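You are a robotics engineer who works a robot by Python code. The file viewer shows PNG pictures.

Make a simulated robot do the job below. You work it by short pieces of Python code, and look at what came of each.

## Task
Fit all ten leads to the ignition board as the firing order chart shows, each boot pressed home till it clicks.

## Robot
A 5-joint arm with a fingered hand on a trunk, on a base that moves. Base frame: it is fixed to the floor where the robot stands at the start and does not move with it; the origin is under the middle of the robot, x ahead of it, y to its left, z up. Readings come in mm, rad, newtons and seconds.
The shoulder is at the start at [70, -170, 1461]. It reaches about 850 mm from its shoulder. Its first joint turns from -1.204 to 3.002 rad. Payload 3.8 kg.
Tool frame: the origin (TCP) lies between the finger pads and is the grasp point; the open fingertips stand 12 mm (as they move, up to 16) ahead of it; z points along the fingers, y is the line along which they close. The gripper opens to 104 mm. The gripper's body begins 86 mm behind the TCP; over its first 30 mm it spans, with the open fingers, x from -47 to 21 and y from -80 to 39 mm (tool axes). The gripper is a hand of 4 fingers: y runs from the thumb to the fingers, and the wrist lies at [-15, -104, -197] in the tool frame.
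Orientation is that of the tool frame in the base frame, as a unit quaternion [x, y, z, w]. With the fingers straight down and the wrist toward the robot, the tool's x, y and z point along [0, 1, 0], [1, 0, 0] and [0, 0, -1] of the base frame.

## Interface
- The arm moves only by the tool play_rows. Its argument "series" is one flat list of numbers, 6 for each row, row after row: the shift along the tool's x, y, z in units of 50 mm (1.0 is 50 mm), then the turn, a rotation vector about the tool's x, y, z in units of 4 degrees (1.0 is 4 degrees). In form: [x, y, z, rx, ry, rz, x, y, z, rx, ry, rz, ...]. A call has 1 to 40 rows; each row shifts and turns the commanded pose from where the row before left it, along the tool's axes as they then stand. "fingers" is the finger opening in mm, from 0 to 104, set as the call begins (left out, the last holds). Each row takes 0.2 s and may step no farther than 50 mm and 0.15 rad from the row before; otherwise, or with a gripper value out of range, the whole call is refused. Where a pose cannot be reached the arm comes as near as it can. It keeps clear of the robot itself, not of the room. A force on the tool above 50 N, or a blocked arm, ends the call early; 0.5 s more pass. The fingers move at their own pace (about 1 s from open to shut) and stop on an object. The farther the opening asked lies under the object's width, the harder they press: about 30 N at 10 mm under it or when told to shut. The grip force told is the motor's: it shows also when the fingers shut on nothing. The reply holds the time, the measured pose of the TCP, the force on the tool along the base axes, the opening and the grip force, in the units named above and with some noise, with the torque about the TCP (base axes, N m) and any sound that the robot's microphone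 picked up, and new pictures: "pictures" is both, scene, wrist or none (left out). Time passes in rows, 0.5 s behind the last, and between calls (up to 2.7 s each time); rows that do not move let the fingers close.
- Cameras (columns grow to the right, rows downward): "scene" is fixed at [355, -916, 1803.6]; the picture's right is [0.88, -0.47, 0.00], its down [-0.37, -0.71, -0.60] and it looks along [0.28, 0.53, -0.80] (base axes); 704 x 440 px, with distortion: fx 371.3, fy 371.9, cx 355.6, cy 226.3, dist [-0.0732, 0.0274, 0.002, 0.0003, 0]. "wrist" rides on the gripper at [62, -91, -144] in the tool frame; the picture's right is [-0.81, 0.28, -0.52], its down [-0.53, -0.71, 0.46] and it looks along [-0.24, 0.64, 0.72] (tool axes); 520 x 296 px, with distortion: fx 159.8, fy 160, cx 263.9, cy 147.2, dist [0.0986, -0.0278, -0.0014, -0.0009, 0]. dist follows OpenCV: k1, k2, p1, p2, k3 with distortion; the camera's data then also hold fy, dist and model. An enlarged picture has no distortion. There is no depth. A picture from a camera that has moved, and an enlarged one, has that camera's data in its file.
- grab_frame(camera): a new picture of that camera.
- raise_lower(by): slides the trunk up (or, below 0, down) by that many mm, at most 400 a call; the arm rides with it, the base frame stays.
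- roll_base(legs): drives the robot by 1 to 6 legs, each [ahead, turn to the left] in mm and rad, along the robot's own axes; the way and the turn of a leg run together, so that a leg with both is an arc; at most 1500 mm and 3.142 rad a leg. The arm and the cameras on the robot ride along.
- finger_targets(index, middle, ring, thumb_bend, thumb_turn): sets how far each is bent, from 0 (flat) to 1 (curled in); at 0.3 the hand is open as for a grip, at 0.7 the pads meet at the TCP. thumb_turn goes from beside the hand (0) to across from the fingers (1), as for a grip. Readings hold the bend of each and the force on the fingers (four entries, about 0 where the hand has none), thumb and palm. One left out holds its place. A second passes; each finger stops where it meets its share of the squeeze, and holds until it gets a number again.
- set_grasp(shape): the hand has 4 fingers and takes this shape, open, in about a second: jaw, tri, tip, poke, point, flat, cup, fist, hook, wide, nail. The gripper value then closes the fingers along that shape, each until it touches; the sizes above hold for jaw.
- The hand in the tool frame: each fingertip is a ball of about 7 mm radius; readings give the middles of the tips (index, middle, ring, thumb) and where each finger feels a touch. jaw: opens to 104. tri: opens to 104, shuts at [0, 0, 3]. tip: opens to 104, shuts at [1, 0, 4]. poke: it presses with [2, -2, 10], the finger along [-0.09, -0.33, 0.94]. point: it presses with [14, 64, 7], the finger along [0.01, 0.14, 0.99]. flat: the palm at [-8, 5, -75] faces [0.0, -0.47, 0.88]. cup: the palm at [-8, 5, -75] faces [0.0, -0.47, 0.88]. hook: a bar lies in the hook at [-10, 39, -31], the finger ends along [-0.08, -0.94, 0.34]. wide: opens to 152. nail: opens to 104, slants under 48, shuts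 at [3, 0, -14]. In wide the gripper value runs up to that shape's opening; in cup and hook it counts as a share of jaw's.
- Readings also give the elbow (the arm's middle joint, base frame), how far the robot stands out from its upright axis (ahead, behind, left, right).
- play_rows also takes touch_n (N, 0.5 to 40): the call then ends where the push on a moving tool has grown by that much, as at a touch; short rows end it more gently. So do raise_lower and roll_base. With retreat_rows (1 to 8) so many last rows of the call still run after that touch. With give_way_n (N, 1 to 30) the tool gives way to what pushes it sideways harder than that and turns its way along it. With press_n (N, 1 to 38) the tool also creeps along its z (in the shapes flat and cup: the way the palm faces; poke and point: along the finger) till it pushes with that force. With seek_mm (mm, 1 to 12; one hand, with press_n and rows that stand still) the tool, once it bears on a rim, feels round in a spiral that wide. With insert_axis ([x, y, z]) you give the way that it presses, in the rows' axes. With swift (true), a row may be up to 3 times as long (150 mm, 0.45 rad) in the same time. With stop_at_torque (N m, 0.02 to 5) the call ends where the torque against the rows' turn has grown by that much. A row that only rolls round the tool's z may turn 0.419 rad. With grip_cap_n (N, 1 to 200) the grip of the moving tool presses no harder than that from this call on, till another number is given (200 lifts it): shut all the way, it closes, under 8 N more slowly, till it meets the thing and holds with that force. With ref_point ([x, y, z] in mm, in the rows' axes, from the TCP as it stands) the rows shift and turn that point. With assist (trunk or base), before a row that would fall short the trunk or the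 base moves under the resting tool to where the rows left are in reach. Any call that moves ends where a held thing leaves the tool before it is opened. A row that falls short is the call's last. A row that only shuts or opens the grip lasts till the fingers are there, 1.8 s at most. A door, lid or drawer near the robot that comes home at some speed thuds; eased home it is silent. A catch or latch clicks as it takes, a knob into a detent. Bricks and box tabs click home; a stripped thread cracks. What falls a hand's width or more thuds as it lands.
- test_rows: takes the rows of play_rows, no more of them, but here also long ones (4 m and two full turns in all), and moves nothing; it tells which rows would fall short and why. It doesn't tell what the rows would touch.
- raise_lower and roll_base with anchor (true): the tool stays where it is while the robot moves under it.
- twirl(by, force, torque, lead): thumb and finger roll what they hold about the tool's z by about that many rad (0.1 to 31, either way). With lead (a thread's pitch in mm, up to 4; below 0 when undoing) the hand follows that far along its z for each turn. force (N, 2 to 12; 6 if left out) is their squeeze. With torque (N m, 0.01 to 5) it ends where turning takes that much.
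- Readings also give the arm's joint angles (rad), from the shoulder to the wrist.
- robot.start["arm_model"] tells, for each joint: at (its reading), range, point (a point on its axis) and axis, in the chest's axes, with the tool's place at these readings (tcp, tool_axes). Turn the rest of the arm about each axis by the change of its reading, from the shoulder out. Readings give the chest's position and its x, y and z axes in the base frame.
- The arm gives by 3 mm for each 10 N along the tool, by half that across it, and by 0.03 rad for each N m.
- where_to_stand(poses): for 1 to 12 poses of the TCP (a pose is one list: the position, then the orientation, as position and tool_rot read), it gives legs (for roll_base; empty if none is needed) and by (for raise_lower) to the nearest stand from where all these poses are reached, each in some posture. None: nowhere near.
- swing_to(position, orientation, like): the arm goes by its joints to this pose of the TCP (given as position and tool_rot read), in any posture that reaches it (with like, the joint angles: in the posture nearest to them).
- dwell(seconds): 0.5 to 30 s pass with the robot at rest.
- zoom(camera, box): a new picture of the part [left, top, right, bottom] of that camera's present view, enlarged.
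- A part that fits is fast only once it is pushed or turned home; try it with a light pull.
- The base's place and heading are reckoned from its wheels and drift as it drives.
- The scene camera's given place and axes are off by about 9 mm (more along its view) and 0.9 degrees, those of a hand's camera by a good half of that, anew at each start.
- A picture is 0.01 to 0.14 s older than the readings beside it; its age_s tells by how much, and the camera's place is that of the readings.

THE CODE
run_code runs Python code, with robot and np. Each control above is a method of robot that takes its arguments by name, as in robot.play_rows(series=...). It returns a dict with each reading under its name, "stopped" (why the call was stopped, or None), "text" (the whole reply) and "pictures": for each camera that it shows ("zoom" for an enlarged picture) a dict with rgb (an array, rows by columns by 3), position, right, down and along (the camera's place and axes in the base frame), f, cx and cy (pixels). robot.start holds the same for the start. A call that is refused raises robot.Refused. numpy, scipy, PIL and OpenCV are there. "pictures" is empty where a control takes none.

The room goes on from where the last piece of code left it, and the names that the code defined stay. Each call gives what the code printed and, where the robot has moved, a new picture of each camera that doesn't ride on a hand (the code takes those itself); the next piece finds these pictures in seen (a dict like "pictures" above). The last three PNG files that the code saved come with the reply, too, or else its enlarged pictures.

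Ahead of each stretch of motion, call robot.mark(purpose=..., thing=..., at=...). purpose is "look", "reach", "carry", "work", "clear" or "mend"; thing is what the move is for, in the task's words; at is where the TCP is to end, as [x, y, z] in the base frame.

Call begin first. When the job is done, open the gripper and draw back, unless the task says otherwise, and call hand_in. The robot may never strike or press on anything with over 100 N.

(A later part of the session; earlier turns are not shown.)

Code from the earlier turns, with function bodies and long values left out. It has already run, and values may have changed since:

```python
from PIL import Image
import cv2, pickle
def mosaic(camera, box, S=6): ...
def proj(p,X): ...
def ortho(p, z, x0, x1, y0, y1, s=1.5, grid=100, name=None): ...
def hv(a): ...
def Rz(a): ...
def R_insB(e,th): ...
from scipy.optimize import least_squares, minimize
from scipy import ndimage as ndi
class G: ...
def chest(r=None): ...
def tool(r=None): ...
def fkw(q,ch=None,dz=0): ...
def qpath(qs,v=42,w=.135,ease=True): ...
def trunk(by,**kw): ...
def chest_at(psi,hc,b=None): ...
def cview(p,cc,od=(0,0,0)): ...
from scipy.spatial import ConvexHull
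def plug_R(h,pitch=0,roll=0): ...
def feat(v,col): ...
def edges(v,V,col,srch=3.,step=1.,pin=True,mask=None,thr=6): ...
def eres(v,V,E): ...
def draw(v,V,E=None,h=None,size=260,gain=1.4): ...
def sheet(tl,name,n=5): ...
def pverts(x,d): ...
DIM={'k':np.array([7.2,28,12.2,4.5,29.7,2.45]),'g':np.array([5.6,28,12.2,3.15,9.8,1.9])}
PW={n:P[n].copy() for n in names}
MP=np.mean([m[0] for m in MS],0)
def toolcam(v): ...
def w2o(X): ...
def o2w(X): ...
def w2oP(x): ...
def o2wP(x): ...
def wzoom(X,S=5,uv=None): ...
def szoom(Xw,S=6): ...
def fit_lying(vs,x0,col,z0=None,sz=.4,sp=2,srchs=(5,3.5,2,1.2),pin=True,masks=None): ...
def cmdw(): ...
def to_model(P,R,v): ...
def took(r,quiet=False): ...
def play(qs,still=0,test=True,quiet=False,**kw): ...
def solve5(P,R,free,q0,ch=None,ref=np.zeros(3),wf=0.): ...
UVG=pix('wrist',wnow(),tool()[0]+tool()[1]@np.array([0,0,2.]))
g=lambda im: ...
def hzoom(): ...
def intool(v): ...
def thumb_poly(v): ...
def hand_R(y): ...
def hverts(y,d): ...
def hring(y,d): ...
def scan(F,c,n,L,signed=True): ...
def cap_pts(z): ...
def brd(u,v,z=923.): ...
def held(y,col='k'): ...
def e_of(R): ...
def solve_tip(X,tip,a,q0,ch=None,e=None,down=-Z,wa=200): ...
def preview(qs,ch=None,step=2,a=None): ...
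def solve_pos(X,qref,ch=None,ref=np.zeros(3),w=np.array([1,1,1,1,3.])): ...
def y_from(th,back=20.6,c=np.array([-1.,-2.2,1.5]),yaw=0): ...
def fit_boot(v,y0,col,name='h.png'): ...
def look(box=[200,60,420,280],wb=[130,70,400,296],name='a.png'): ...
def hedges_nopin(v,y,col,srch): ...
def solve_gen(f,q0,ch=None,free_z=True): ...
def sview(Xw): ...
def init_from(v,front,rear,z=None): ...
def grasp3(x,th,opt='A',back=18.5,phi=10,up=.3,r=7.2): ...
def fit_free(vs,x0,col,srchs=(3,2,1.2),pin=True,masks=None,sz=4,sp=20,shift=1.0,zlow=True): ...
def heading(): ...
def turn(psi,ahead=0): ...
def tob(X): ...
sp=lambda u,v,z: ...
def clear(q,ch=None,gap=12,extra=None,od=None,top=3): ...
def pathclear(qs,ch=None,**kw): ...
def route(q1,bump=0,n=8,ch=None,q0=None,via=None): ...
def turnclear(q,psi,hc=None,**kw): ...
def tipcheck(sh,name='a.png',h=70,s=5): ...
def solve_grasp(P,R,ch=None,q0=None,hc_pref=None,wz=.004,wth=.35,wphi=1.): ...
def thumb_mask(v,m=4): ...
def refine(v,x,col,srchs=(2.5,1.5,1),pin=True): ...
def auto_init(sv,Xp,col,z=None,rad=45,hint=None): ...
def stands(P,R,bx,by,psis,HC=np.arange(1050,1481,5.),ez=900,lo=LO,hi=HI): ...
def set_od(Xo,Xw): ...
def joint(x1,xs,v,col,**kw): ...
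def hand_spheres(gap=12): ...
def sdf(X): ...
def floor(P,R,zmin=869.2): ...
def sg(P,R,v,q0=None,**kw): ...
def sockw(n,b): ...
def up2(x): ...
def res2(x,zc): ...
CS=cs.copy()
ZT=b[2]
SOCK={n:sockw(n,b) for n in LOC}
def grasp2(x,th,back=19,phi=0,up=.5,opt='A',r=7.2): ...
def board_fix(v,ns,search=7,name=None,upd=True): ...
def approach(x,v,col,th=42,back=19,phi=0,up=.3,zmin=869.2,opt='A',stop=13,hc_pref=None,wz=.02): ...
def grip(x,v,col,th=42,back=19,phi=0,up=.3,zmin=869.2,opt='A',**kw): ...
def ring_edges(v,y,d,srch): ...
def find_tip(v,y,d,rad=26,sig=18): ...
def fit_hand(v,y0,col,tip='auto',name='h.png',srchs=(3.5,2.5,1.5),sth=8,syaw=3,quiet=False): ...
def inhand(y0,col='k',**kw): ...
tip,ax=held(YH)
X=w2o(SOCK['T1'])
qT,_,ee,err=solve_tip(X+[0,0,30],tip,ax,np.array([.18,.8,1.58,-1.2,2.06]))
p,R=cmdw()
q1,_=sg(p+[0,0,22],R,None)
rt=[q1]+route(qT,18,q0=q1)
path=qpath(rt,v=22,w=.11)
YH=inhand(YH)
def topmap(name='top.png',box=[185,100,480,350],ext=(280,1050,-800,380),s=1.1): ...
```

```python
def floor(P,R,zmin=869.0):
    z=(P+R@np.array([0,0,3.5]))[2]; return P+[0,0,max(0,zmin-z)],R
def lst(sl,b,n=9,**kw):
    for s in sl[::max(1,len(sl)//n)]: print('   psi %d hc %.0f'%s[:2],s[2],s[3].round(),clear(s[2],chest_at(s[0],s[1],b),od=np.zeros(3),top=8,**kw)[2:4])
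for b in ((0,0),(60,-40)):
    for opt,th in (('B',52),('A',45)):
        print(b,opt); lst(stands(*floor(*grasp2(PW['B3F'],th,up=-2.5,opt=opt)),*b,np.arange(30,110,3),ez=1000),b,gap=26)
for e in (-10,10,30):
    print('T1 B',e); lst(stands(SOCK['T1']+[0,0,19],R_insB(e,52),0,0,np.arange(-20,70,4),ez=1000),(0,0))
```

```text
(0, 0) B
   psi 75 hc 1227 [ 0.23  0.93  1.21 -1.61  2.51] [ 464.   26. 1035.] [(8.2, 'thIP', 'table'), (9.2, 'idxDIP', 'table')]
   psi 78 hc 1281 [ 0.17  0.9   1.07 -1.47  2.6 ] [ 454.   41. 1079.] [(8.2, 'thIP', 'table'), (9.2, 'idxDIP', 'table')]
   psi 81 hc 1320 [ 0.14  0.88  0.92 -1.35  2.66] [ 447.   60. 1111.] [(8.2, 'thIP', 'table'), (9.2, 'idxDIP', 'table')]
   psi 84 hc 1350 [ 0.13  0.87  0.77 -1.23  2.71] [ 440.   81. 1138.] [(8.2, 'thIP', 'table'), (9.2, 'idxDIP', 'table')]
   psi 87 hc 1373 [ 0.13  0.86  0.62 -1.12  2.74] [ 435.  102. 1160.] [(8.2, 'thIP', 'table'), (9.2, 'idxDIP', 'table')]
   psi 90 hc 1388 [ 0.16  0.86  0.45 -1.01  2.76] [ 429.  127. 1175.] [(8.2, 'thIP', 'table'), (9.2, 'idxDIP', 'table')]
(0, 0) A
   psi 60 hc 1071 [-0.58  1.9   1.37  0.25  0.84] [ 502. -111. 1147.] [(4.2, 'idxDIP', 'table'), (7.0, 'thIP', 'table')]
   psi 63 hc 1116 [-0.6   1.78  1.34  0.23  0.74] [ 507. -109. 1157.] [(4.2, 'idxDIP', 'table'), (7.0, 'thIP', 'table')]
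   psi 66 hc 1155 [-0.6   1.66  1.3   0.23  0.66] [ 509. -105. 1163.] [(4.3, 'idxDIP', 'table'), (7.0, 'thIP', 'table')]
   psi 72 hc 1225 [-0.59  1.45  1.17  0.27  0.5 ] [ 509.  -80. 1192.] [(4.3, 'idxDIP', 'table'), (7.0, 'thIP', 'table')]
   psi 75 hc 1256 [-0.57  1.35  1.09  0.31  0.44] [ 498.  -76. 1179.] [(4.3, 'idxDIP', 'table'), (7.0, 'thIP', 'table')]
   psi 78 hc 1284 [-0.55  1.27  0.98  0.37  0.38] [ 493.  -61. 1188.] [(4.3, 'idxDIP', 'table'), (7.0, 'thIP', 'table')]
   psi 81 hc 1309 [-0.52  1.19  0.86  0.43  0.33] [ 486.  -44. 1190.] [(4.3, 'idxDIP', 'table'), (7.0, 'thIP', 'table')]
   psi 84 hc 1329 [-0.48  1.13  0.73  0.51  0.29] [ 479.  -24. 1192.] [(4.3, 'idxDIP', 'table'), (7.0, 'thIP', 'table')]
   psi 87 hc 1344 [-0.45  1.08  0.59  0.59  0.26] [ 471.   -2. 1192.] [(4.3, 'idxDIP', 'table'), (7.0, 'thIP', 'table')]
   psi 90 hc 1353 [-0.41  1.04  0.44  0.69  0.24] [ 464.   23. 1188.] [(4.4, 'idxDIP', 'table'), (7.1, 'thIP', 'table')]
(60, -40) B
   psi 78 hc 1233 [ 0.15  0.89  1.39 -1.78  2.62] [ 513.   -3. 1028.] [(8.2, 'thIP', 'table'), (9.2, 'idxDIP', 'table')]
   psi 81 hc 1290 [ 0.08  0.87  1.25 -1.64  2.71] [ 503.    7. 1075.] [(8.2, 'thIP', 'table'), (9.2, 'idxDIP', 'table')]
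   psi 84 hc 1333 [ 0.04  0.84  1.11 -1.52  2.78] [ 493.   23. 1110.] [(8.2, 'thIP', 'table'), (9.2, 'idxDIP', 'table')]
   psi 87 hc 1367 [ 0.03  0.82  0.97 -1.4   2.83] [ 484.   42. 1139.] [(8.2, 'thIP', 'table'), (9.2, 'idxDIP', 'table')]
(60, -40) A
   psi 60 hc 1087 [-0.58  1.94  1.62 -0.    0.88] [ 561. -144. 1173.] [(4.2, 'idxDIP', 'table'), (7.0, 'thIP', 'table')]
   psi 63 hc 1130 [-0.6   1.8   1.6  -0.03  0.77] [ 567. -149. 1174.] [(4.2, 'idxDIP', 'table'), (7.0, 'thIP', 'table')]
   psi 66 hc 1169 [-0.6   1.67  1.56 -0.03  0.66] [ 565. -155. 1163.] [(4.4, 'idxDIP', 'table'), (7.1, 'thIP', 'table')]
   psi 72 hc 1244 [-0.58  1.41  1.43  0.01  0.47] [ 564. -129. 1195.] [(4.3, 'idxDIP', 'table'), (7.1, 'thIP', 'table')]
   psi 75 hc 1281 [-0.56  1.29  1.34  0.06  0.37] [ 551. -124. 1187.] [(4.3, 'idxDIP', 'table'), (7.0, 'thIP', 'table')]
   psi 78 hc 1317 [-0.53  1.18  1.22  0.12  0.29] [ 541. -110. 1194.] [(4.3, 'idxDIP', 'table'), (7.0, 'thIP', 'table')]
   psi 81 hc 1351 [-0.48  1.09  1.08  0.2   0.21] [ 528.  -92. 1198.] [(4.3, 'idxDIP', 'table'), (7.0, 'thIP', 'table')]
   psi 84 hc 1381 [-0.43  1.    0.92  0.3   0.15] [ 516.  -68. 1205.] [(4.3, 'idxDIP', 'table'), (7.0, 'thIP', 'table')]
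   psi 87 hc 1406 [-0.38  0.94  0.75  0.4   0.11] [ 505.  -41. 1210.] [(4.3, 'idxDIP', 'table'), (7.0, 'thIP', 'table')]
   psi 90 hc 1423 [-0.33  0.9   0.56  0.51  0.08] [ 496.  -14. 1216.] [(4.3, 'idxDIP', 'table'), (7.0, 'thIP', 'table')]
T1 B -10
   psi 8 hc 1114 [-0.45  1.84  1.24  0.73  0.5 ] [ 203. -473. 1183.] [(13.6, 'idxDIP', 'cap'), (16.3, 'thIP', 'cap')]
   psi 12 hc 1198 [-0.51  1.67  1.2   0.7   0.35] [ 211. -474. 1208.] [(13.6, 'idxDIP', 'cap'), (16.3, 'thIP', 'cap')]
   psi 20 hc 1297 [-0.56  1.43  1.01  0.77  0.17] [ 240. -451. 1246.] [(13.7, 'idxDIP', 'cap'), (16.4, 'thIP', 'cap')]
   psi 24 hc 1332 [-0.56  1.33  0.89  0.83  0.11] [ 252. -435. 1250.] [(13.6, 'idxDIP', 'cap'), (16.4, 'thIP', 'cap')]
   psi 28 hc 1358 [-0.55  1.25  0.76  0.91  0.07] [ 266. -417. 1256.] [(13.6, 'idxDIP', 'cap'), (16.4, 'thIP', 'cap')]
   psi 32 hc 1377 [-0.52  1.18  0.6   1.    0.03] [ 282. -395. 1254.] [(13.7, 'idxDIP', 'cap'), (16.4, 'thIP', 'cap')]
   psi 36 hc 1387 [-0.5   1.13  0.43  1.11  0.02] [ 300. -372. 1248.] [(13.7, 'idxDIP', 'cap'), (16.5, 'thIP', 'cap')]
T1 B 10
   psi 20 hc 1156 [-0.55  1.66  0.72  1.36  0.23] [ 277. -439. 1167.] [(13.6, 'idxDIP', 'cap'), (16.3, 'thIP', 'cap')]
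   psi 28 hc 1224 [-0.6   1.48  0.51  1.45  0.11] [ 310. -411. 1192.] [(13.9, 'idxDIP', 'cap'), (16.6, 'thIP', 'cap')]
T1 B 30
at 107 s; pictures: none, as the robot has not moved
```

```python
def turn(psi,ahead=0):
    h0=heading(); d=np.radians(psi-h0)/G.gain; r=took(robot.roll_base(legs=[[float(ahead),float(d)]])); G.od[2]-=(heading()-h0)*.24; return r
def hover_q(x,th,opt,q0,H=60,phi=0,ch=None,**kw):
    P,R=floor(*grasp2(x,th,phi=phi,opt=opt,**kw)); ch=ch or chest()
    q,dz,e=solve_grasp(P+[0,0,H],R,ch,q0,hc_pref=ch[0][2],wz=30,wth=.3,wphi=.4); return q,e
def locate(xw,col,rad=14,name='a.png',zlow=True,scene=True,**kw):
    """lying plug: wrist view (searched about the expected place) plus scene view"""
    d=DIM['g' if col=='g' else 'k']; xn=w2oP(xw); v=wzoom(xn[:3]-10*hv(xn[3]),4); mk=thumb_mask(v); F=feat(v,col); best=None
    for dx in np.arange(-rad,rad+.1,1.5):
        for dy in np.arange(-rad,rad+.1,1.5):
            q=proj(v,pverts(xn+[dx,dy,0,0,0,0],d)[:24]); h=q[ConvexHull(q).vertices]; c=h.mean(0); pts=np.vstack([h,(h+np.roll(h,1,0))/2]); ins=c+(pts-c)*.75; out=c+(pts-c)*1.25
            sc=np.mean(ndi.map_coordinates(F,out.T[::-1],order=1,mode='nearest')-ndi.map_coordinates(F,ins.T[::-1],order=1,mode='nearest'))
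            if best is None or sc>best[0]: best=(sc,dx,dy)
    x1,EE,st=fit_lying([v],xn+[best[1],best[2],0,0,0,0],col,z0=xw[2],sp=max(3,abs(xw[4])*2),masks=[mk],srchs=(3,2,1.2))
    if scene: xp,sh,st,sv=joint(x1,xw,v,col,zlow=zlow,**kw)
    else: xp,sh=x1,np.zeros(3); set_od(x1[:3],xw[:3]); sv=sview(xw[:3])
    print('located',xp,'moved',(xp-xn)[:4],'scene shift',sh,st,'od',G.od)
    sheet([draw(sv,pverts(xp,d)+sh,size=360,h=80),draw(v,pverts(xp,d),size=360,h=140)],name); return xp,v
xw=PW['B3F'].copy(); robot.mark(purpose='reach',thing='blue lead for tower 1, first boot',at=[float(a) for a in xw[:3]-19*hv(xw[3])])
print(turnclear(G.q,81)); turn(81)
qh,e=hover_q(w2oP(xw),52,'B',np.array([.14,.88,.92,-1.35,2.66]),H=65); print(qh,e)
path=qpath(route(qh,10)); print(pathclear(path,gap=26)); assert pathclear(path,gap=26)[0]>40 and np.abs(e[:3]).max()<1
play(path,fingers=26)
xp,v=locate(xw,'k')
P_,R_=floor(*grasp2(xp,52,up=-1.5,opt='B'))
for hc in (1290,1321,1350): print(hc,solve_grasp(*to_model(P_,R_,v),hc_pref=hc,wz=30,wth=.6,wphi=.8))
```

```text
(66.7, 'thtip', 'cap', 7)
t 110.9 stop None pos [ 606.4  465.1 1027.7] F [0.0, 0.5, -0.7] M [-0.02, 0.03, -0.01] gap 0.1 grip 30.0 hc 1321.1 psi 81.0 
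[ 0.07  0.96  1.16 -1.55  2.68] [ 0.   0.  -0.  -0.1  3.4  4. ]
(64.6, 'thtip', 'table', 12)
t 114.7 stop None pos [782.8 205.9 938.2] F [1.3, -0.9, -0.2] M [0.01, -0.02, 0.0] gap 27.2 grip 0.1 hc 1321.1 psi 81.0 
located [799.1  214.   870.49  26.3   -0.49   2.65] moved [-3.71  1.49  0.84  9.15] scene shift [-3.44  1.23 -0.36] (149, 0.12) od [  5.79  -2.91 -12.88]
1290 (array([-0.07,  0.96,  1.2 , -1.37,  2.71]), np.float64(-31.099671735282705), array([ 0. ,  0. , -0. , -0.2,  4.2,  3.7]))
1321 (array([-0.02,  0.91,  1.09, -1.28,  2.67]), np.float64(-0.09986857435081702), array([ 0. ,  0. , -0. , -0.1,  1.7,  1.5]))
1350 (array([ 0.05,  0.87,  0.96, -1.19,  2.63]), np.float64(28.899949292384647), array([-0. , -0. ,  0. ,  0. , -0.6, -0.6]))
at 115 s; pictures: scene, a.png
```

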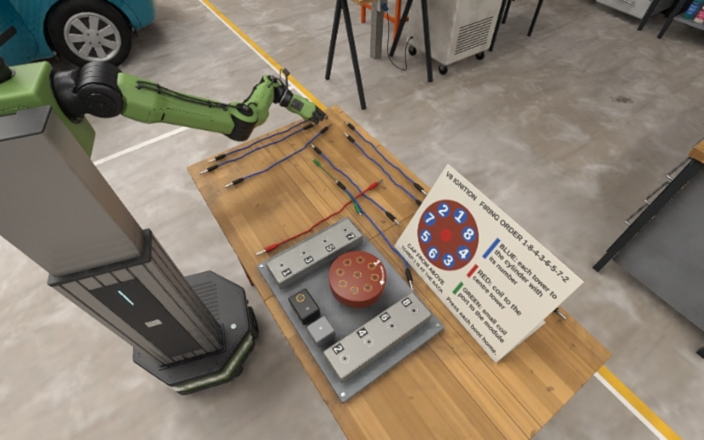

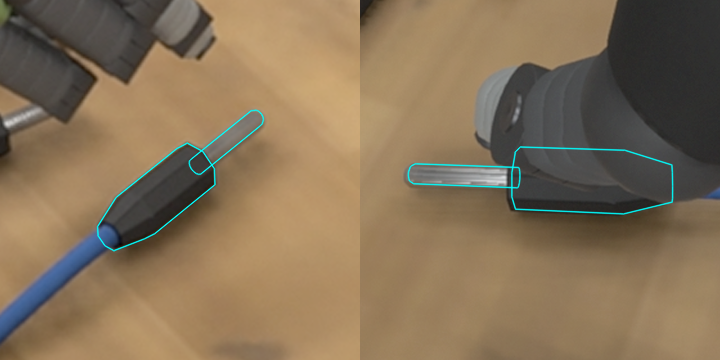

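```python
def scene_plug(Xw,col,hint=None,z=None,rad=40,sp=4):
    d=DIM['g' if col=='g' else 'k']; Xw=np.r_[np.asarray(Xw,float)[:2],z or ZT+d[0]]; sv=szoom(Xw); x0,sc=auto_init(sv,Xw,col,z=Xw[2],hint=hint,rad=rad)
    xs,E,st=fit_lying([sv],x0,col,z0=Xw[2],sp=sp); print('scene plug',xs,sc,st); G.sim=draw(sv,pverts(xs,d),size=360,h=110); return xs
xw=scene_plug(o2w(xp[:3]),'k',hint=25); xp,v=locate(xw,'k',rad=6)
def descend(x,v,col,th,opt,stop=13,back=19,phi=0,up=-1.5,zmin=869.,**kw):
    P,R=floor(*grasp2(x,th,back,phi,up,opt),zmin); q,e=sg(P+[0,0,stop],R,v); qm,e1=sg(P+[0,0,(tool()[0][2]-P[2]+stop)/2],R,v); print('descend',e)
    assert np.abs(e[:3]).max()<.5 and np.abs(e[3:]).max()<7
    r=play(qpath([qm,q],v=18),**kw); v=wzoom(x[:3]-10*hv(x[3]),4); x2,E=refine(v,x,col); print('close view',x2,len(E)); G.aim=draw(v,pverts(x2,DIM['g' if col=='g' else 'k']),size=400,h=150)
    return x2,v
x2,v=descend(xp,v,'k',51,'B'); sv=sview(o2w(xp[:3]))
sheet([draw(sv,pverts(x2,DIM['k']),size=400,h=80),G.aim],'b.png')
```

```text
scene plug [804.05 202.06 870.08  26.05  -0.05   2.2 ] 1.14 (119, 0.19393302336962132)
numpy/_core/fromnumeric.py:3860: RuntimeWarning: Mean of empty slice.
  return _methods._mean(a, axis=axis, dtype=dtype,
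numpy/_core/_methods.py:144: RuntimeWarning: invalid value encountered in scalar divide
  ret = ret.dtype.type(ret / rcount)
located [-458.81 -426.68  870.28   34.24    9.98    5.25] moved [-1254.37  -641.91     0.2      7.46] scene shift [ 0.  0. -0.] (25, 0.3) od [1047.63  777.44  418.29]
descend [ 214.4  -77.6  -31.6   35.  -102.3  -29.6]
Traceback (most recent call last):
  File "code76", line 11, in <module>
    x2,v=descend(xp,v,'k',51,'B'); sv=sview(o2w(xp[:3]))
         ~~~~~~~^^^^^^^^^^^^^^^^^
  File "code76", line 8, in descend
    assert np.abs(e[:3]).max()<.5 and np.abs(e[3:]).max()<7
           ^^^^^^^^^^^^^^^^^^^^^^^^^^^^^^^^^^^^^^^^^^^^^^^^
AssertionError
at 115 s; pictures: a.png
```

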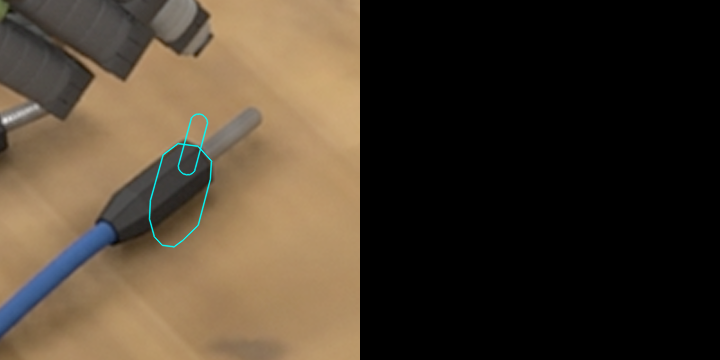

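```python
G.od=np.array([5.79,-2.91,-12.88])
def fit_lying(vs,x0,col,z0=None,sz=.4,sp=2,srchs=(5,3.5,2,1.2),pin=True,masks=None,sxy=8,sh=8):
    d=DIM['g' if col=='g' else 'k']; x0=np.array(x0,float); x=x0.copy(); z0=ZT+d[0] if z0 is None else z0
    for srch in srchs:
        V=pverts(x,d); EE=[edges(v,V,col,srch=srch,pin=pin,mask=masks[i] if masks else None) for i,v in enumerate(vs)]
        def f(y):
            V=pverts(y,d); return np.concatenate([eres(v,V,E)/1.5 for v,E in zip(vs,EE)])
        def gg(y):
            r=f(y); fs=srch/2; r=np.sign(r)*fs*np.sqrt(np.log1p((r/fs)**2)); return np.r_[r,(y[2]-z0)/sz,(y[4]-x0[4])/sp,y[5]/10,(y[:2]-x0[:2])/sxy,(y[3]-x0[3])/sh]
        x=least_squares(gg,x).x
    r=f(x)*1.5; return x,EE,(len(r),round(float(np.median(abs(r))),2))
def outline(v,V):
    q=proj(v,V); out=[]
    for a,b,isb in ((q[:24],q[24:],1),(q[24:],q[:24],0)):
        h=a[ConvexHull(a).vertices]; o=b[ConvexHull(b).vertices].astype(np.float32)
        for s,e in zip(h,np.roll(h,-1,0)):
            L=np.linalg.norm(e-s); m=int(L/4+.6); n=np.array([(e-s)[1],-(e-s)[0]])/max(L,1e-6)
            for t in (np.arange(m)+.5)/max(m,1):
                c=s+t*(e-s)
                if cv2.pointPolygonTest(o,(float(c[0]),float(c[1])),True)<-2: out.append([*c,*n,isb])
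    return np.array(out)
def coarse(v,x,col,rad):
    d=DIM['g' if col=='g' else 'k']; O=outline(v,pverts(x,d)); mk=thumb_mask(v); c0=proj(v,x[:3]); H,W=v['rgb'].shape[:2]
    M=np.array([[mk((u,w)) for u in range(0,W,4)] for w in range(0,H,4)],np.float32); best=None
    for dx in np.arange(-rad,rad+.1,1.):
        for dy in np.arange(-rad,rad+.1,1.):
            p=O[:,:2]+proj(v,x[:3]+[dx,dy,0])-c0; ok=ndi.map_coordinates(M,p.T[::-1]/4,order=0,cval=1)<.5; sc=0
            for isb,F,cap in ((1,feat(v,col),50),(0,feat(v,'p'),50)):
                m=ok&(O[:,4]==isb)
                if m.any(): sc+=np.clip(ndi.map_coordinates(F,(p[m]+3*O[m,2:4]).T[::-1],order=1,mode='nearest')-ndi.map_coordinates(F,(p[m]-3*O[m,2:4]).T[::-1],order=1,mode='nearest'),-cap,cap).sum()
            if best is None or sc>best[0]: best=(sc,dx,dy)
    return x+[best[1],best[2],0,0,0,0]
def locate(xw,col,rad=14,name='a.png',zlow=True,scene=True,**kw):
    d=DIM['g' if col=='g' else 'k']; xn=w2oP(xw); v=wzoom(xn[:3]-3*hv(xn[3]),4); od0=G.od.copy()
    x1,EE,st=fit_lying([v],coarse(v,xn,col,rad),col,z0=xw[2],sp=3,masks=[thumb_mask(v)],srchs=(2.5,1.8,1.2),sxy=3,sh=3)
    if scene: xp,sh,st,sv=joint(x1,xw,v,col,zlow=zlow,srchs=(2,1.5,1.2),**kw)
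    else: xp,sh=x1,np.zeros(3); set_od(x1[:3],xw[:3]); sv=sview(xw[:3])
    print('located',xp,'moved',(xp-xn)[:4],'scene shift',sh,st,'od',G.od)
    sheet([draw(sv,pverts(xp,d)+sh,size=360,h=80),draw(v,pverts(xp,d),size=360,h=140)],name)
    if np.abs((xp-xn)[:2]).max()>rad+4 or st[0]<40 or st[1]>.7: G.od=od0; raise Exception('doubtful fit')
    return xp,v
xp,v=locate(xw,'k',rad=8)
x2,v=descend(xp,v,'k',51,'B'); sv=sview(o2w(xp[:3]))
sheet([draw(sv,pverts(x2,DIM['k']),size=400,h=80),G.aim],'b.png')
```

```text
located [800.07 214.07 870.17  26.65   0.     2.34] moved [ 4.52 -1.16  0.09 -0.14] scene shift [ 0.08 -0.05  0.05] (149, 0.21) od [  1.54  -3.32 -11.04]
descend [ 0.   0.  -0.  -0.1  2.6  2.2]
t 116.1 stop None pos [781.4 201.9 886.9] F [-0.6, -0.4, -0.5] M [-0.01, 0.01, -0.01] gap 27.2 grip 0.0 hc 1321.2 psi 81.0 
close view [802.04 213.42 870.34  26.2   -0.39   8.17] 157
at 116 s; pictures: scene, a.png, b.png
```

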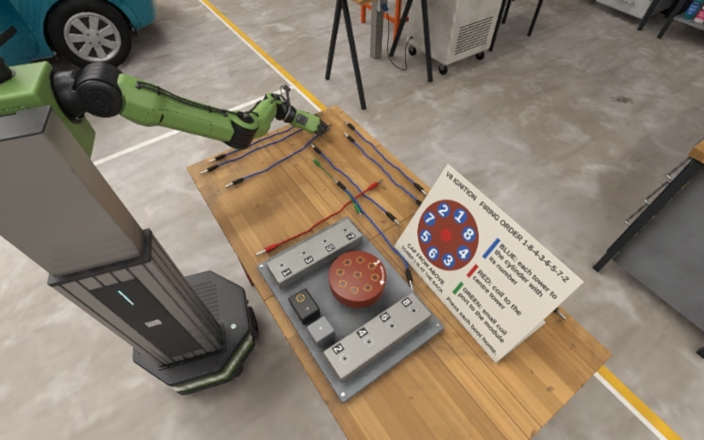

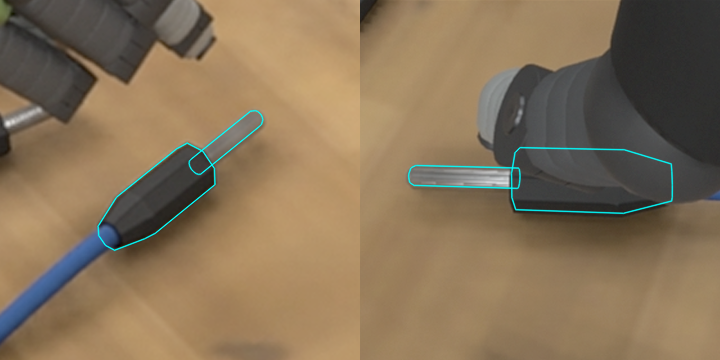

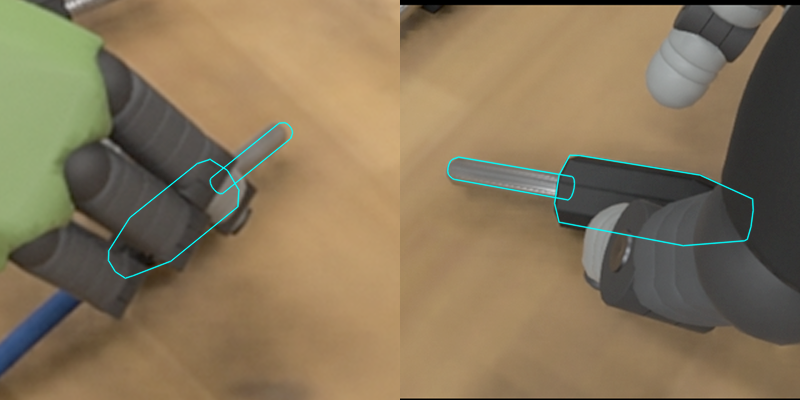

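```python
def pin_line(v,y,d,srch,mk):
    a=hand_R(y)[:,0]; C=v['cache'].setdefault('C3',np.sqrt(cv2.GaussianBlur(v['rgb'].astype(np.float32),(0,0),.7)+5)*16); out=[]
    u=proj(v,y[:3]+a*10)-proj(v,y[:3]); u/=np.linalg.norm(u); n=np.array([u[1],-u[0]]); hb=proj(v,hverts(y,d)[:24]); hb=hb[ConvexHull(hb).vertices].astype(np.float32)
    for t in np.arange(1,d[4]-d[5],1.):
        X=y[:3]+a*t; c=proj(v,X); ppm=v['f']/((X-v['position'])@v['along']); rho=d[5]*ppm*1.02
        if mk(c+n*rho) or mk(c-n*rho) or cv2.pointPolygonTest(hb,(float(c[0]),float(c[1])),True)>-6: continue
        G_=0
        for o in (-2,0,2):
            ss,pts,gr=scan(C,c+o*u,n,round(srch*ppm+rho))
            if ss is None: break
            G_=G_+gr/3
        if ss is None: continue
        s=np.arange(-srch*ppm,srch*ppm,.25); l,r=np.sqrt(np.interp(s-rho,ss,G_)),np.sqrt(np.interp(s+rho,ss,G_)); sc=(l+r)/2+np.minimum(l,r); b=sc.argmax()
        if sc[b]>2.5 and 0<b<len(s)-1: out.append(c+s[b]*n)
    return np.array(out).reshape(-1,2)
def fit_hand(v,y0,col,tip='auto',name='h.png',srchs=(3.5,2.5,1.5),sth=8,syaw=3,quiet=False,mid=None,smid=.15):
    v=intool(v); d=DIM['g' if col=='g' else 'k']; y0=np.array(y0,float); y=y0.copy(); ft=np.array(v['r']['fingertips']); mid=(ft[0]+ft[3])/2 if mid is None else mid; tp=thumb_poly(v); B=y0[3]<0
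    mk=lambda c:cv2.pointPolygonTest(tp,(float(c[0]),float(c[1])),True)>-5
    T=None; ts=0
    for it,srch in enumerate(list(srchs)+[1,.7]):
        if (it==len(srchs) or (B and it==1)) and tip is not None: T,ts=find_tip(v,y,d) if isinstance(tip,str) else (np.array(tip,float),9)
        E=edges(v,hverts(y,d),col,srch=srch,step=.4,pin=False,mask=mk,thr=3); R3=ring_edges(v,y,d,srch) if col=='k' and not B else np.zeros((0,5)); PL=pin_line(v,y,d,srch,mk) if B else np.zeros((0,2))
        def f(y):
            a=hand_R(y)[:,0]; c=proj(v,y[:3]); u=proj(v,y[:3]+a*20)-c; u/=np.linalg.norm(u)
            return np.r_[eres(v,hverts(y,d),E)/1.5,eres(v,hring(y,d),R3)*1.3,((PL[:,0]-c[0])*u[1]-(PL[:,1]-c[1])*u[0])*1.2]
        def gg(y):
            r=f(y); fs=srch*1.2; a=hand_R(y)[:,0]; c=y[:3]+a*((mid-y[:3])@a)
            o=[np.sign(r)*fs*np.sqrt(np.log1p((r/fs)**2)),[(c[1]-mid[1])/smid,y[5]/10,(y[4]-y0[4])/syaw*2,(y[3]-y0[3])/sth*2,np.linalg.norm((c-mid)[[0,2]])/4]]
            if T is not None and ts>1.2: o.append((proj(v,y[:3]+a*(d[4]-d[5]))-T)/.3)
            return np.concatenate(o)
        y=least_squares(gg,y).x
    a=hand_R(y)[:,0]; r=f(y); c=y[:3]+a*((mid-y[:3])@a); n=np.array([a[2],0,-a[0]])*(-1 if B else 1); G.hq=dict(n=len(E),ring=len(R3)+len(PL),res=float(np.median(abs(r))),ts=ts,back=float(-(mid-y[:3])@a),off=float((c-mid)@n))
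    if not quiet: print('in hand',y,'tip',y[:3]+a*d[4],{a:round(b,2) for a,b in G.hq.items()})
    im=cv2.resize(g(v['rgb']),None,fx=2,fy=2,interpolation=cv2.INTER_CUBIC); q=proj(v,hverts(y,d))*2+.5
    for b in (q[:24],q[24:]): cv2.polylines(im,[(b[ConvexHull(b).vertices]*16).astype(np.int32)],True,(0,255,255),1,cv2.LINE_AA,4)
    G.him=im[60:520,40:800] if B else im[:,300:800]
    if name: Image.fromarray(G.him).save(name)
    return y
def inhand(y0,col='k',**kw):
    G.vh=wzoom(None,6,UVG+([2,6] if y0[3]>0 else [-20,-3])); return fit_hand(G.vh,y0,col,**kw)
def y_of(x,v):
    p,R=toolcam(v); a=R.T@plug_R(*x[3:6])[:,0]; return np.r_[R.T@(x[:3]-p),np.degrees(np.arctan2(-a[0],a[2])),np.degrees(np.arcsin(a[1])),0]
yt=y_of(x2,v); print(yt); y=inhand(yt+[1.5,0,1,3,1,0],mid=yt[:3]-19*hand_R(yt)[:,0])
```

```text
[  6.82  -1.34  27.51 -48.82   0.63   0.  ]
in hand [  6.79  -1.85  27.79 -49.88  -0.76  -0.51] tip [29.58 -2.25 46.99] {'n': 110, 'ring': 23, 'res': 0.18, 'ts': 2.67, 'back': 19.16, 'off': 0.59}
at 116 s; pictures: h.png
```

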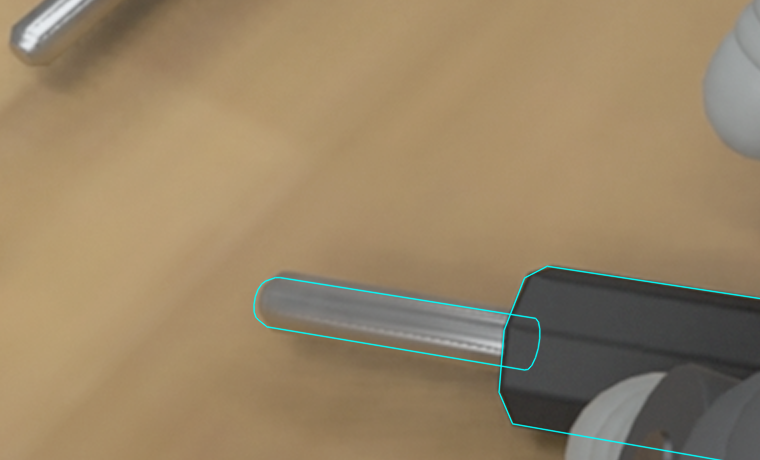

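```python
def e_of(R,B=None):
    d=R[:,2]+R[:,0]*(1 if R[2,0]>0 else -1); return np.degrees(np.arctan2(d[1],d[0]))
def pred_od(psi): return G.od+[0,0,-(psi-heading())*.24]
def w2o_(X,od): return Rz(-od[2]/1000)@(np.asarray(X,float)-[od[0],od[1],0])
yg=y_from(-49,19,np.array([.4,-1,1.5])); tip,ax=held(yg); hc=chest()[0][2]
for psi in (16,20,24,28):
    for H in (35,-30):
        q,_,ee,err=solve_tip(w2o_(SOCK['T1'],pred_od(psi))+[0,0,H],tip,ax,np.array([-.56,1.4,.95,.85,.15]),chest_at(psi,hc)); print(psi,H,q,round(ee),round(err,2))
psiT=20; qT=solve_tip(w2o_(SOCK['T1'],pred_od(psiT))+[0,0,45],tip,ax,np.array([-.56,1.4,.95,.85,.15]),chest_at(psiT,hc))[0]
p,R=cmdw(); q1,_=sg(p+[0,0,22],R,None); rt=[q1]+route(qT,25,q0=q1); path=qpath(rt,v=35,w=.13); print(len(path))
for q in path[::2]+[path[-1]]:
    p,R=fkw(q); print(q,p.round(),'pin',R@ax,'y',R[:,1],'cam',(p+R@MP).round(),clear(q,extra=tip,top=1))
print(turnclear(qT,psiT,extra=tip))
```

```text
16 35 [-0.58  1.57  1.11  0.75  0.3 ] -9 0.0
16 -30 [-0.53  1.41  1.43 -0.    0.4 ] -39 1.13
20 35 [-0.6   1.54  0.92  1.01  0.22] -1 0.0
20 -30 [-0.58  1.41  1.09  0.62  0.23] -16 0.0
24 35 [-0.62  1.5   0.75  1.2   0.17] 4 0.0
24 -30 [-0.6   1.39  0.89  0.89  0.17] -7 0.0
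28 35 [-0.64  1.46  0.59  1.35  0.13] 8 0.0
28 -30 [-0.62  1.35  0.72  1.08  0.12] -2 0.0
34
[-0.08  0.96  1.19 -1.35  2.72] [781. 201. 903.] pin [0.89 0.45 0.03] y [ 0.44 -0.89  0.06] cam [ 689.  268. 1046.] [(30.7, 'thtip', 'table')]
[-0.18  1.04  1.3  -1.33  2.61] [782. 211. 926.] pin [ 0.8   0.6  -0.01] y [ 0.59 -0.79  0.17] cam [ 675.  276. 1059.] [(53.0, 'thtip', 'table')]
[-0.24  1.08  1.35 -1.27  2.43] [779. 218. 931.] pin [ 0.68  0.72 -0.14] y [ 0.73 -0.63  0.28] cam [ 663.  284. 1054.] [(55.9, 'thtip', 'table')]
[-0.32  1.14  1.4  -1.2   2.28] [778. 225. 940.] pin [ 0.53  0.81 -0.26] y [ 0.83 -0.42  0.37] cam [ 649.  287. 1052.] [(62.8, 'pin', 'table')]
[-0.39  1.21  1.43 -1.12  2.12] [776. 234. 949.] pin [ 0.38  0.84 -0.39] y [ 0.88 -0.19  0.44] cam [ 634.  288. 1049.] [(64.8, 'pin', 'table')]
[-0.45  1.27  1.45 -1.05  1.96] [776. 240. 957.] pin [ 0.25  0.81 -0.54] y [0.88 0.05 0.47] cam [ 622.  286. 1045.] [(65.8, 'pin', 'table')]
[-0.5   1.33  1.47 -0.98  1.79] [775. 247. 965.] pin [ 0.14  0.73 -0.67] y [0.84 0.28 0.47] cam [ 612.  281. 1040.] [(67.1, 'pin', 'table')]
[-0.55  1.39  1.44 -0.78  1.68] [774. 268. 965.] pin [-0.02  0.67 -0.75] y [0.75 0.5  0.43] cam [ 607.  273. 1040.] [(63.9, 'pin', 'table')]
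[-0.58  1.42  1.28 -0.37  1.65] [783. 283. 959.] pin [-0.24  0.64 -0.73] y [0.65 0.67 0.37] cam [ 627.  249. 1048.] [(58.5, 'pin', 'table')]
[-0.6   1.45  1.1   0.06  1.63] [782. 283. 964.] pin [-0.46  0.57 -0.69] y [0.51 0.8  0.32] cam [ 648.  214. 1066.] [(65.2, 'pin', 'table')]
[-0.62  1.47  0.95  0.45  1.58] [767. 277. 979.] pin [-0.63  0.45 -0.63] y [0.34 0.89 0.3 ] cam [ 662.  177. 1090.] [(83.5, 'pin', 'table')]
[-0.6   1.48  0.9   0.63  1.39] [754. 282. 995.] pin [-0.66  0.3  -0.69] y [0.1  0.94 0.31] cam [ 665.  161. 1098.] [(96.3, 'pin', 'table')]
[-0.58  1.49  0.89  0.75  1.17] [ 747.  289. 1008.] pin [-0.6   0.17 -0.78] y [-0.15  0.94  0.31] cam [ 671.  149. 1098.] [(104.3, 'pin', 'table')]
[-0.57  1.51  0.88  0.84  0.95] [ 739.  295. 1018.] pin [-0.5   0.07 -0.86] y [-0.38  0.88  0.29] cam [ 680.  141. 1096.] [(111.2, 'pin', 'table')]
[-0.58  1.52  0.88  0.92  0.72] [ 731.  301. 1027.] pin [-0.36  0.   -0.93] y [-0.58  0.78  0.23] cam [ 692.  135. 1093.] [(116.2, 'pin', 'table')]
[-0.58  1.53  0.88  0.99  0.49] [ 724.  307. 1036.] pin [-0.2  -0.01 -0.98] y [-0.75  0.65  0.14] cam [ 706.  135. 1091.] [(123.1, 'pin', 'table')]
[-0.6   1.55  0.89  1.04  0.27] [ 717.  313. 1042.] pin [-0.04 -0.01 -1.  ] y [-0.86  0.51  0.03] cam [ 720.  137. 1090.] [(128.1, 'pin', 'table')]
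[-0.6   1.56  0.9   1.05  0.22] [ 715.  314. 1043.] pin [-0.  0. -1.] y [-0.88  0.48  0.  ] cam [ 724.  138. 1091.] [(129.3, 'pin', 'table')]
(44.4, 'pin', 'cap', 20)
at 116 s; pictures: none, as the robot has not moved
```

```python
xw=o2wP(x2); qh,e=hover_q(x2,42,'A',np.array([-.55,1.25,.9,.55,.3]),H=55); print(qh,e)
P_,R_=floor(*grasp2(x2,42,up=-1.5)); print('at the boot',sg(P_,R_,None,q0=qh))
p,R=cmdw(); q1,_=sg(p+[0,0,35],R,None); path=qpath([q1]+route(qh,25,q0=q1)); print(len(path),pathclear(path[2:],gap=26)); assert pathclear(path[2:],gap=26)[0]>35
play(path); xp,v=locate(xw,'k',rad=6)
yg=y_from(42,19,np.array([.4,-1,1.5])); tip,ax=held(yg)
for psi in (12,20,28):
    for H in (35,-30):
        q,_,ee,err=solve_tip(w2o_(SOCK['T1'],pred_od(psi))+[0,0,H],tip,ax,np.array([-.5,1.3,1.1,.25,2.5]),chest_at(psi,hc)); print(psi,H,q,round(ee),round(err,2))
```

```text
[-0.61  1.32  0.83  0.66  0.42] [ 0.   0.  -0.   0.2  7.1  0.9]
at the boot (array([-0.37,  1.07,  0.73,  0.6 , -0.02]), array([-0.1, -0. ,  0.1, -0.8, -7.3, -0.8]))
27 (51.1, 'thtip', 'table', 15)
t 121.9 stop None pos [783.4 205.2 927.3] F [0.5, 0.1, 0.1] M [-0.01, -0.01, 0.04] gap 27.2 grip 0.0 hc 1320.8 psi 81.0 
located [799.53 211.62 870.24  26.95  -0.07   0.79] moved [-2.51 -1.8  -0.1   0.75] scene shift [-1.86  0.64  0.01] (228, 0.23) od [  4.4   -2.24 -10.06]
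12 35 [-0.65  1.65  1.32  0.11  2.73] 51 0.0
12 -30 [-0.59  1.47  1.5  -0.26  2.68] 37 16.57
20 35 [-0.64  1.54  0.9   0.71  2.49] 72 0.0
20 -30 [-0.62  1.41  1.08  0.33  2.51] 57 0.0
28 35 [-0.64  1.45  0.57  1.04  2.4 ] 80 0.0
28 -30 [-0.62  1.34  0.7   0.78  2.39] 70 0.0
at 122 s; pictures: scene, a.png
```

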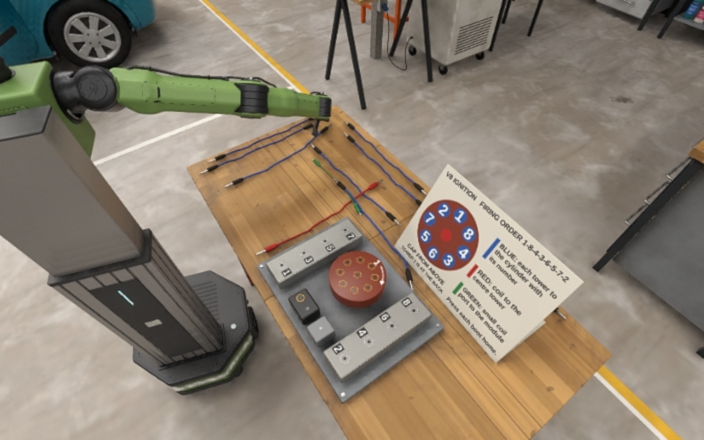

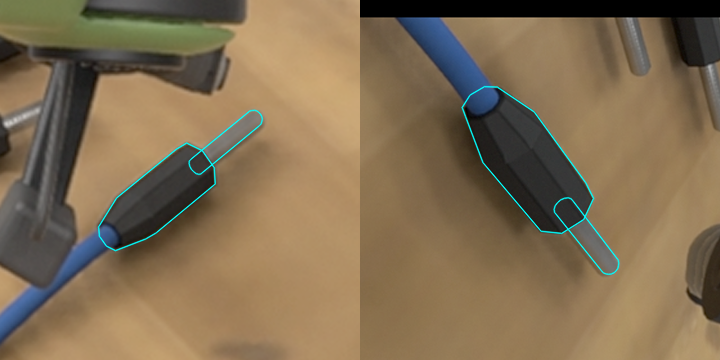

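```python
def approach(x,v,col,th=42,back=19,phi=0,up=-1.5,zmin=869.,opt='A',stop=13,hc_pref=None,wz=.02):
    P,R=floor(*grasp2(x,th,back,phi,up,opt),zmin); q,dz,e=solve_grasp(*to_model(P,R,v),hc_pref=hc_pref or chest()[0][2],wz=wz,wth=.6,wphi=.8)
    print('approach dq',q-G.q,'dz %.1f'%dz,e); assert np.abs(e[:3]).max()<.5 and np.abs(e[3:]).max()<6
    if dz<-8:
        assert tool()[0][2]+dz>P[2]+stop-3 or dz<-stop-20
        if tool()[0][2]+dz>P[2]+stop+5: trunk(dz); v=wzoom(x[:3],4); x,E=refine(v,x,col)
        else: play(qpath([q]),quiet=True); trunk(dz+stop); v=wzoom(x[:3],4); x2,E=refine(v,x,col); print('close view',x2,len(E)); return x2,v
    elif dz>8: trunk(dz); v=wzoom(x[:3],4); x,E=refine(v,x,col)
    return descend(x,v,col,th,opt,stop,back,phi,up,zmin)
def grip(x,v,col,th=42,back=19,phi=0,up=-1.5,zmin=869.,opt='A',cap=12,wait=3):
    P,R=floor(*grasp2(x,th,back,phi,up,opt),zmin); q,e=sg(P,R,v); print('grip',P,e); assert np.abs(e[:3]).max()<.5
    r=play(qpath([q],v=7),touch_n=3); print('   touch',r.get('touch'))
    r=play([],still=wait,fingers=0,grip_cap_n=cap); print('  ',r['finger forces'],r['fingertips']); return r
x2,v=approach(xp,v,'k',th=41)
assert np.linalg.norm(x2[:3]-xp[:3])<3.5
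grip(x2,v,'k',th=41,back=19.5)
YH=inhand(y_from(41,19.5,np.array([-.5,-1,1.5]))); i1=G.him
assert G.hq['off']<.8, 'too far out'
robot.mark(purpose='carry',thing='blue lead, first boot to tower 1',at=[float(a) for a in SOCK['T1']+[0,0,20]])
tip,ax=held(YH); hc=chest()[0][2]; psiT=24
qT,_,ee,err=solve_tip(w2o_(SOCK['T1'],pred_od(psiT))+[0,0,42],tip,ax,np.array([-.64,1.5,.8,.9,2.45]),chest_at(psiT,hc)); print(qT,ee,err)
p,R=cmdw(); q1,_,_=solve5(p+[-3,0,25],R,R[:,1],G.q); rt=[q1]+route(qT,15,q0=q1); path=qpath(rt,v=32,w=.13)
print(len(path),pathclear(path[3:],extra=tip),turnclear(qT,psiT,extra=tip)); assert err<.1 and pathclear(path[3:],extra=tip)[0]>12 and turnclear(qT,psiT,extra=tip)[0]>20
r=play(path); print('  ',r['finger forces'],r['fingertips']); assert not r['stopped']
YH=inhand(YH,sth=15); i2=G.him
r=turn(psiT); print('  ',r['finger forces'],r['fingertips']); YH=inhand(YH,sth=15)
Image.fromarray(np.hstack([i1,i2,G.him])).save('h.png'); look([230,120,430,320],[130,80,380,296])
```

```text
approach dq [ 0.12 -0.14 -0.02 -0.05 -0.25] dz -20.9 [-0.  -0.   0.  -0.  -0.1 -0. ]
t 122.9 stop None pos [784.2 204.1 907.7] F [-0.2, 0.5, -0.5] M [-0.01, 0.01, -0.03] gap 27.2 grip 0.1 hc 1300.5 psi 81.0 
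descend [ 0.   0.  -0.   0.3  3.   0.3]
t 124.3 stop None pos [780.9 202.9 884.5] F [-0.2, 0.3, 0.1] M [0.03, 0.01, 0.03] gap 27.2 grip 0.0 hc 1300.5 psi 81.0 
close view [797.66 212.23 869.58  26.49   0.05   0.86] 109
grip [777.97 203.2  871.3 ] [ 0.   0.  -0.   0.   0.3  0. ]
t 125.8 stop None pos [777.9 202.4 870. ] F [-0.4, -0.2, 1.5] M [0.01, 0.05, 0.01] gap 27.0 grip 0.1 hc 1300.7 psi 81.0 {'touch': [[2.4, 22.2, 13.3], None, None, None]}
   touch [[2.4, 22.2, 13.3], None, None, None]
t 127.1 stop None pos [778.1 202.8 870.4] F [0.3, 1.7, 2.9] M [0.02, 0.0, 0.0] gap 8.8 grip 8.4 hc 1300.7 psi 81.0 {'mean force': [-0.33, 0.43, 1.59], 'touch': [[1.9, 7.8, 7.2], None, None, [-0.6, -9.3, 2.7]]}
   [13.2, 0.1, 0.0, 0.1, 9.8, 0.0] [[1.0, 11.2, 4.9], [-8.8, -3.0, -49.5], [-25.2, -7.3, -58.0], [-0.3, -14.4, 3.0]]
in hand [-13.83  -2.26  17.99  41.12  -1.4   -4.24] tip [-33.42  -2.99  40.43] {'n': 73, 'ring': 14, 'res': 0.47, 'ts': 1.89, 'back': 19.91, 'off': -1.45}
[-0.63  1.54  0.67  1.01  2.41] 81.13993078801849 8.914125437797793e-06
17 (42.9, 'pin', 'table', 0) (41.4, 'pin', 'cap', 24)
t 131.0 stop None pos [ 739.3  259.8 1042.2] F [-0.1, 0.8, 0.0] M [-0.02, -0.01, 0.0] gap 9.9 grip 5.0 hc 1300.2 psi 81.0 {'touch': [[0.1, 6.2, 5.0], None, None, [0.2, -8.8, 3.2]]}
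   [5.8, 0.0, 0.1, 0.0, 6.1, 0.0] [[0.5, 10.6, 3.5], [-7.6, -2.2, -57.7], [-24.4, -5.7, -64.5], [0.1, -15.1, 3.1]]
in hand [-4.85 -2.32  6.76 56.98 -0.63 -7.54] tip [-29.84  -2.65  23.  ] {'n': 26, 'ring': 0, 'res': 0.71, 'ts': 1.18, 'back': 6.21, 'off': 0.1}
t 134.3 stop None pos [ 619.9 -480.7 1041.4] F [-0.4, 0.3, -0.4] M [-0.04, 0.0, 0.0] gap 8.7 grip 6.0 hc 1300.2 psi 23.7 {'touch': [[-0.5, 6.4, 4.1], None, None, [0.6, -8.8, 3.6]]}
   [5.7, 0.0, 0.1, 0.1, 5.7, 0.0] [[0.5, 10.6, 3.5], [-7.6, -2.2, -57.7], [-24.4, -5.7, -64.5], [0.1, -15.1, 3.1]]
in hand [ 8.66 -2.09  6.11 28.45 -6.17 -7.8 ] tip [-5.45 -5.29 32.16] {'n': 30, 'ring': 0, 'res': 0.62, 'ts': 2.28, 'back': -1.52, 'off': 8.64}
at 134 s; pictures: scene, h.png, a.png
```

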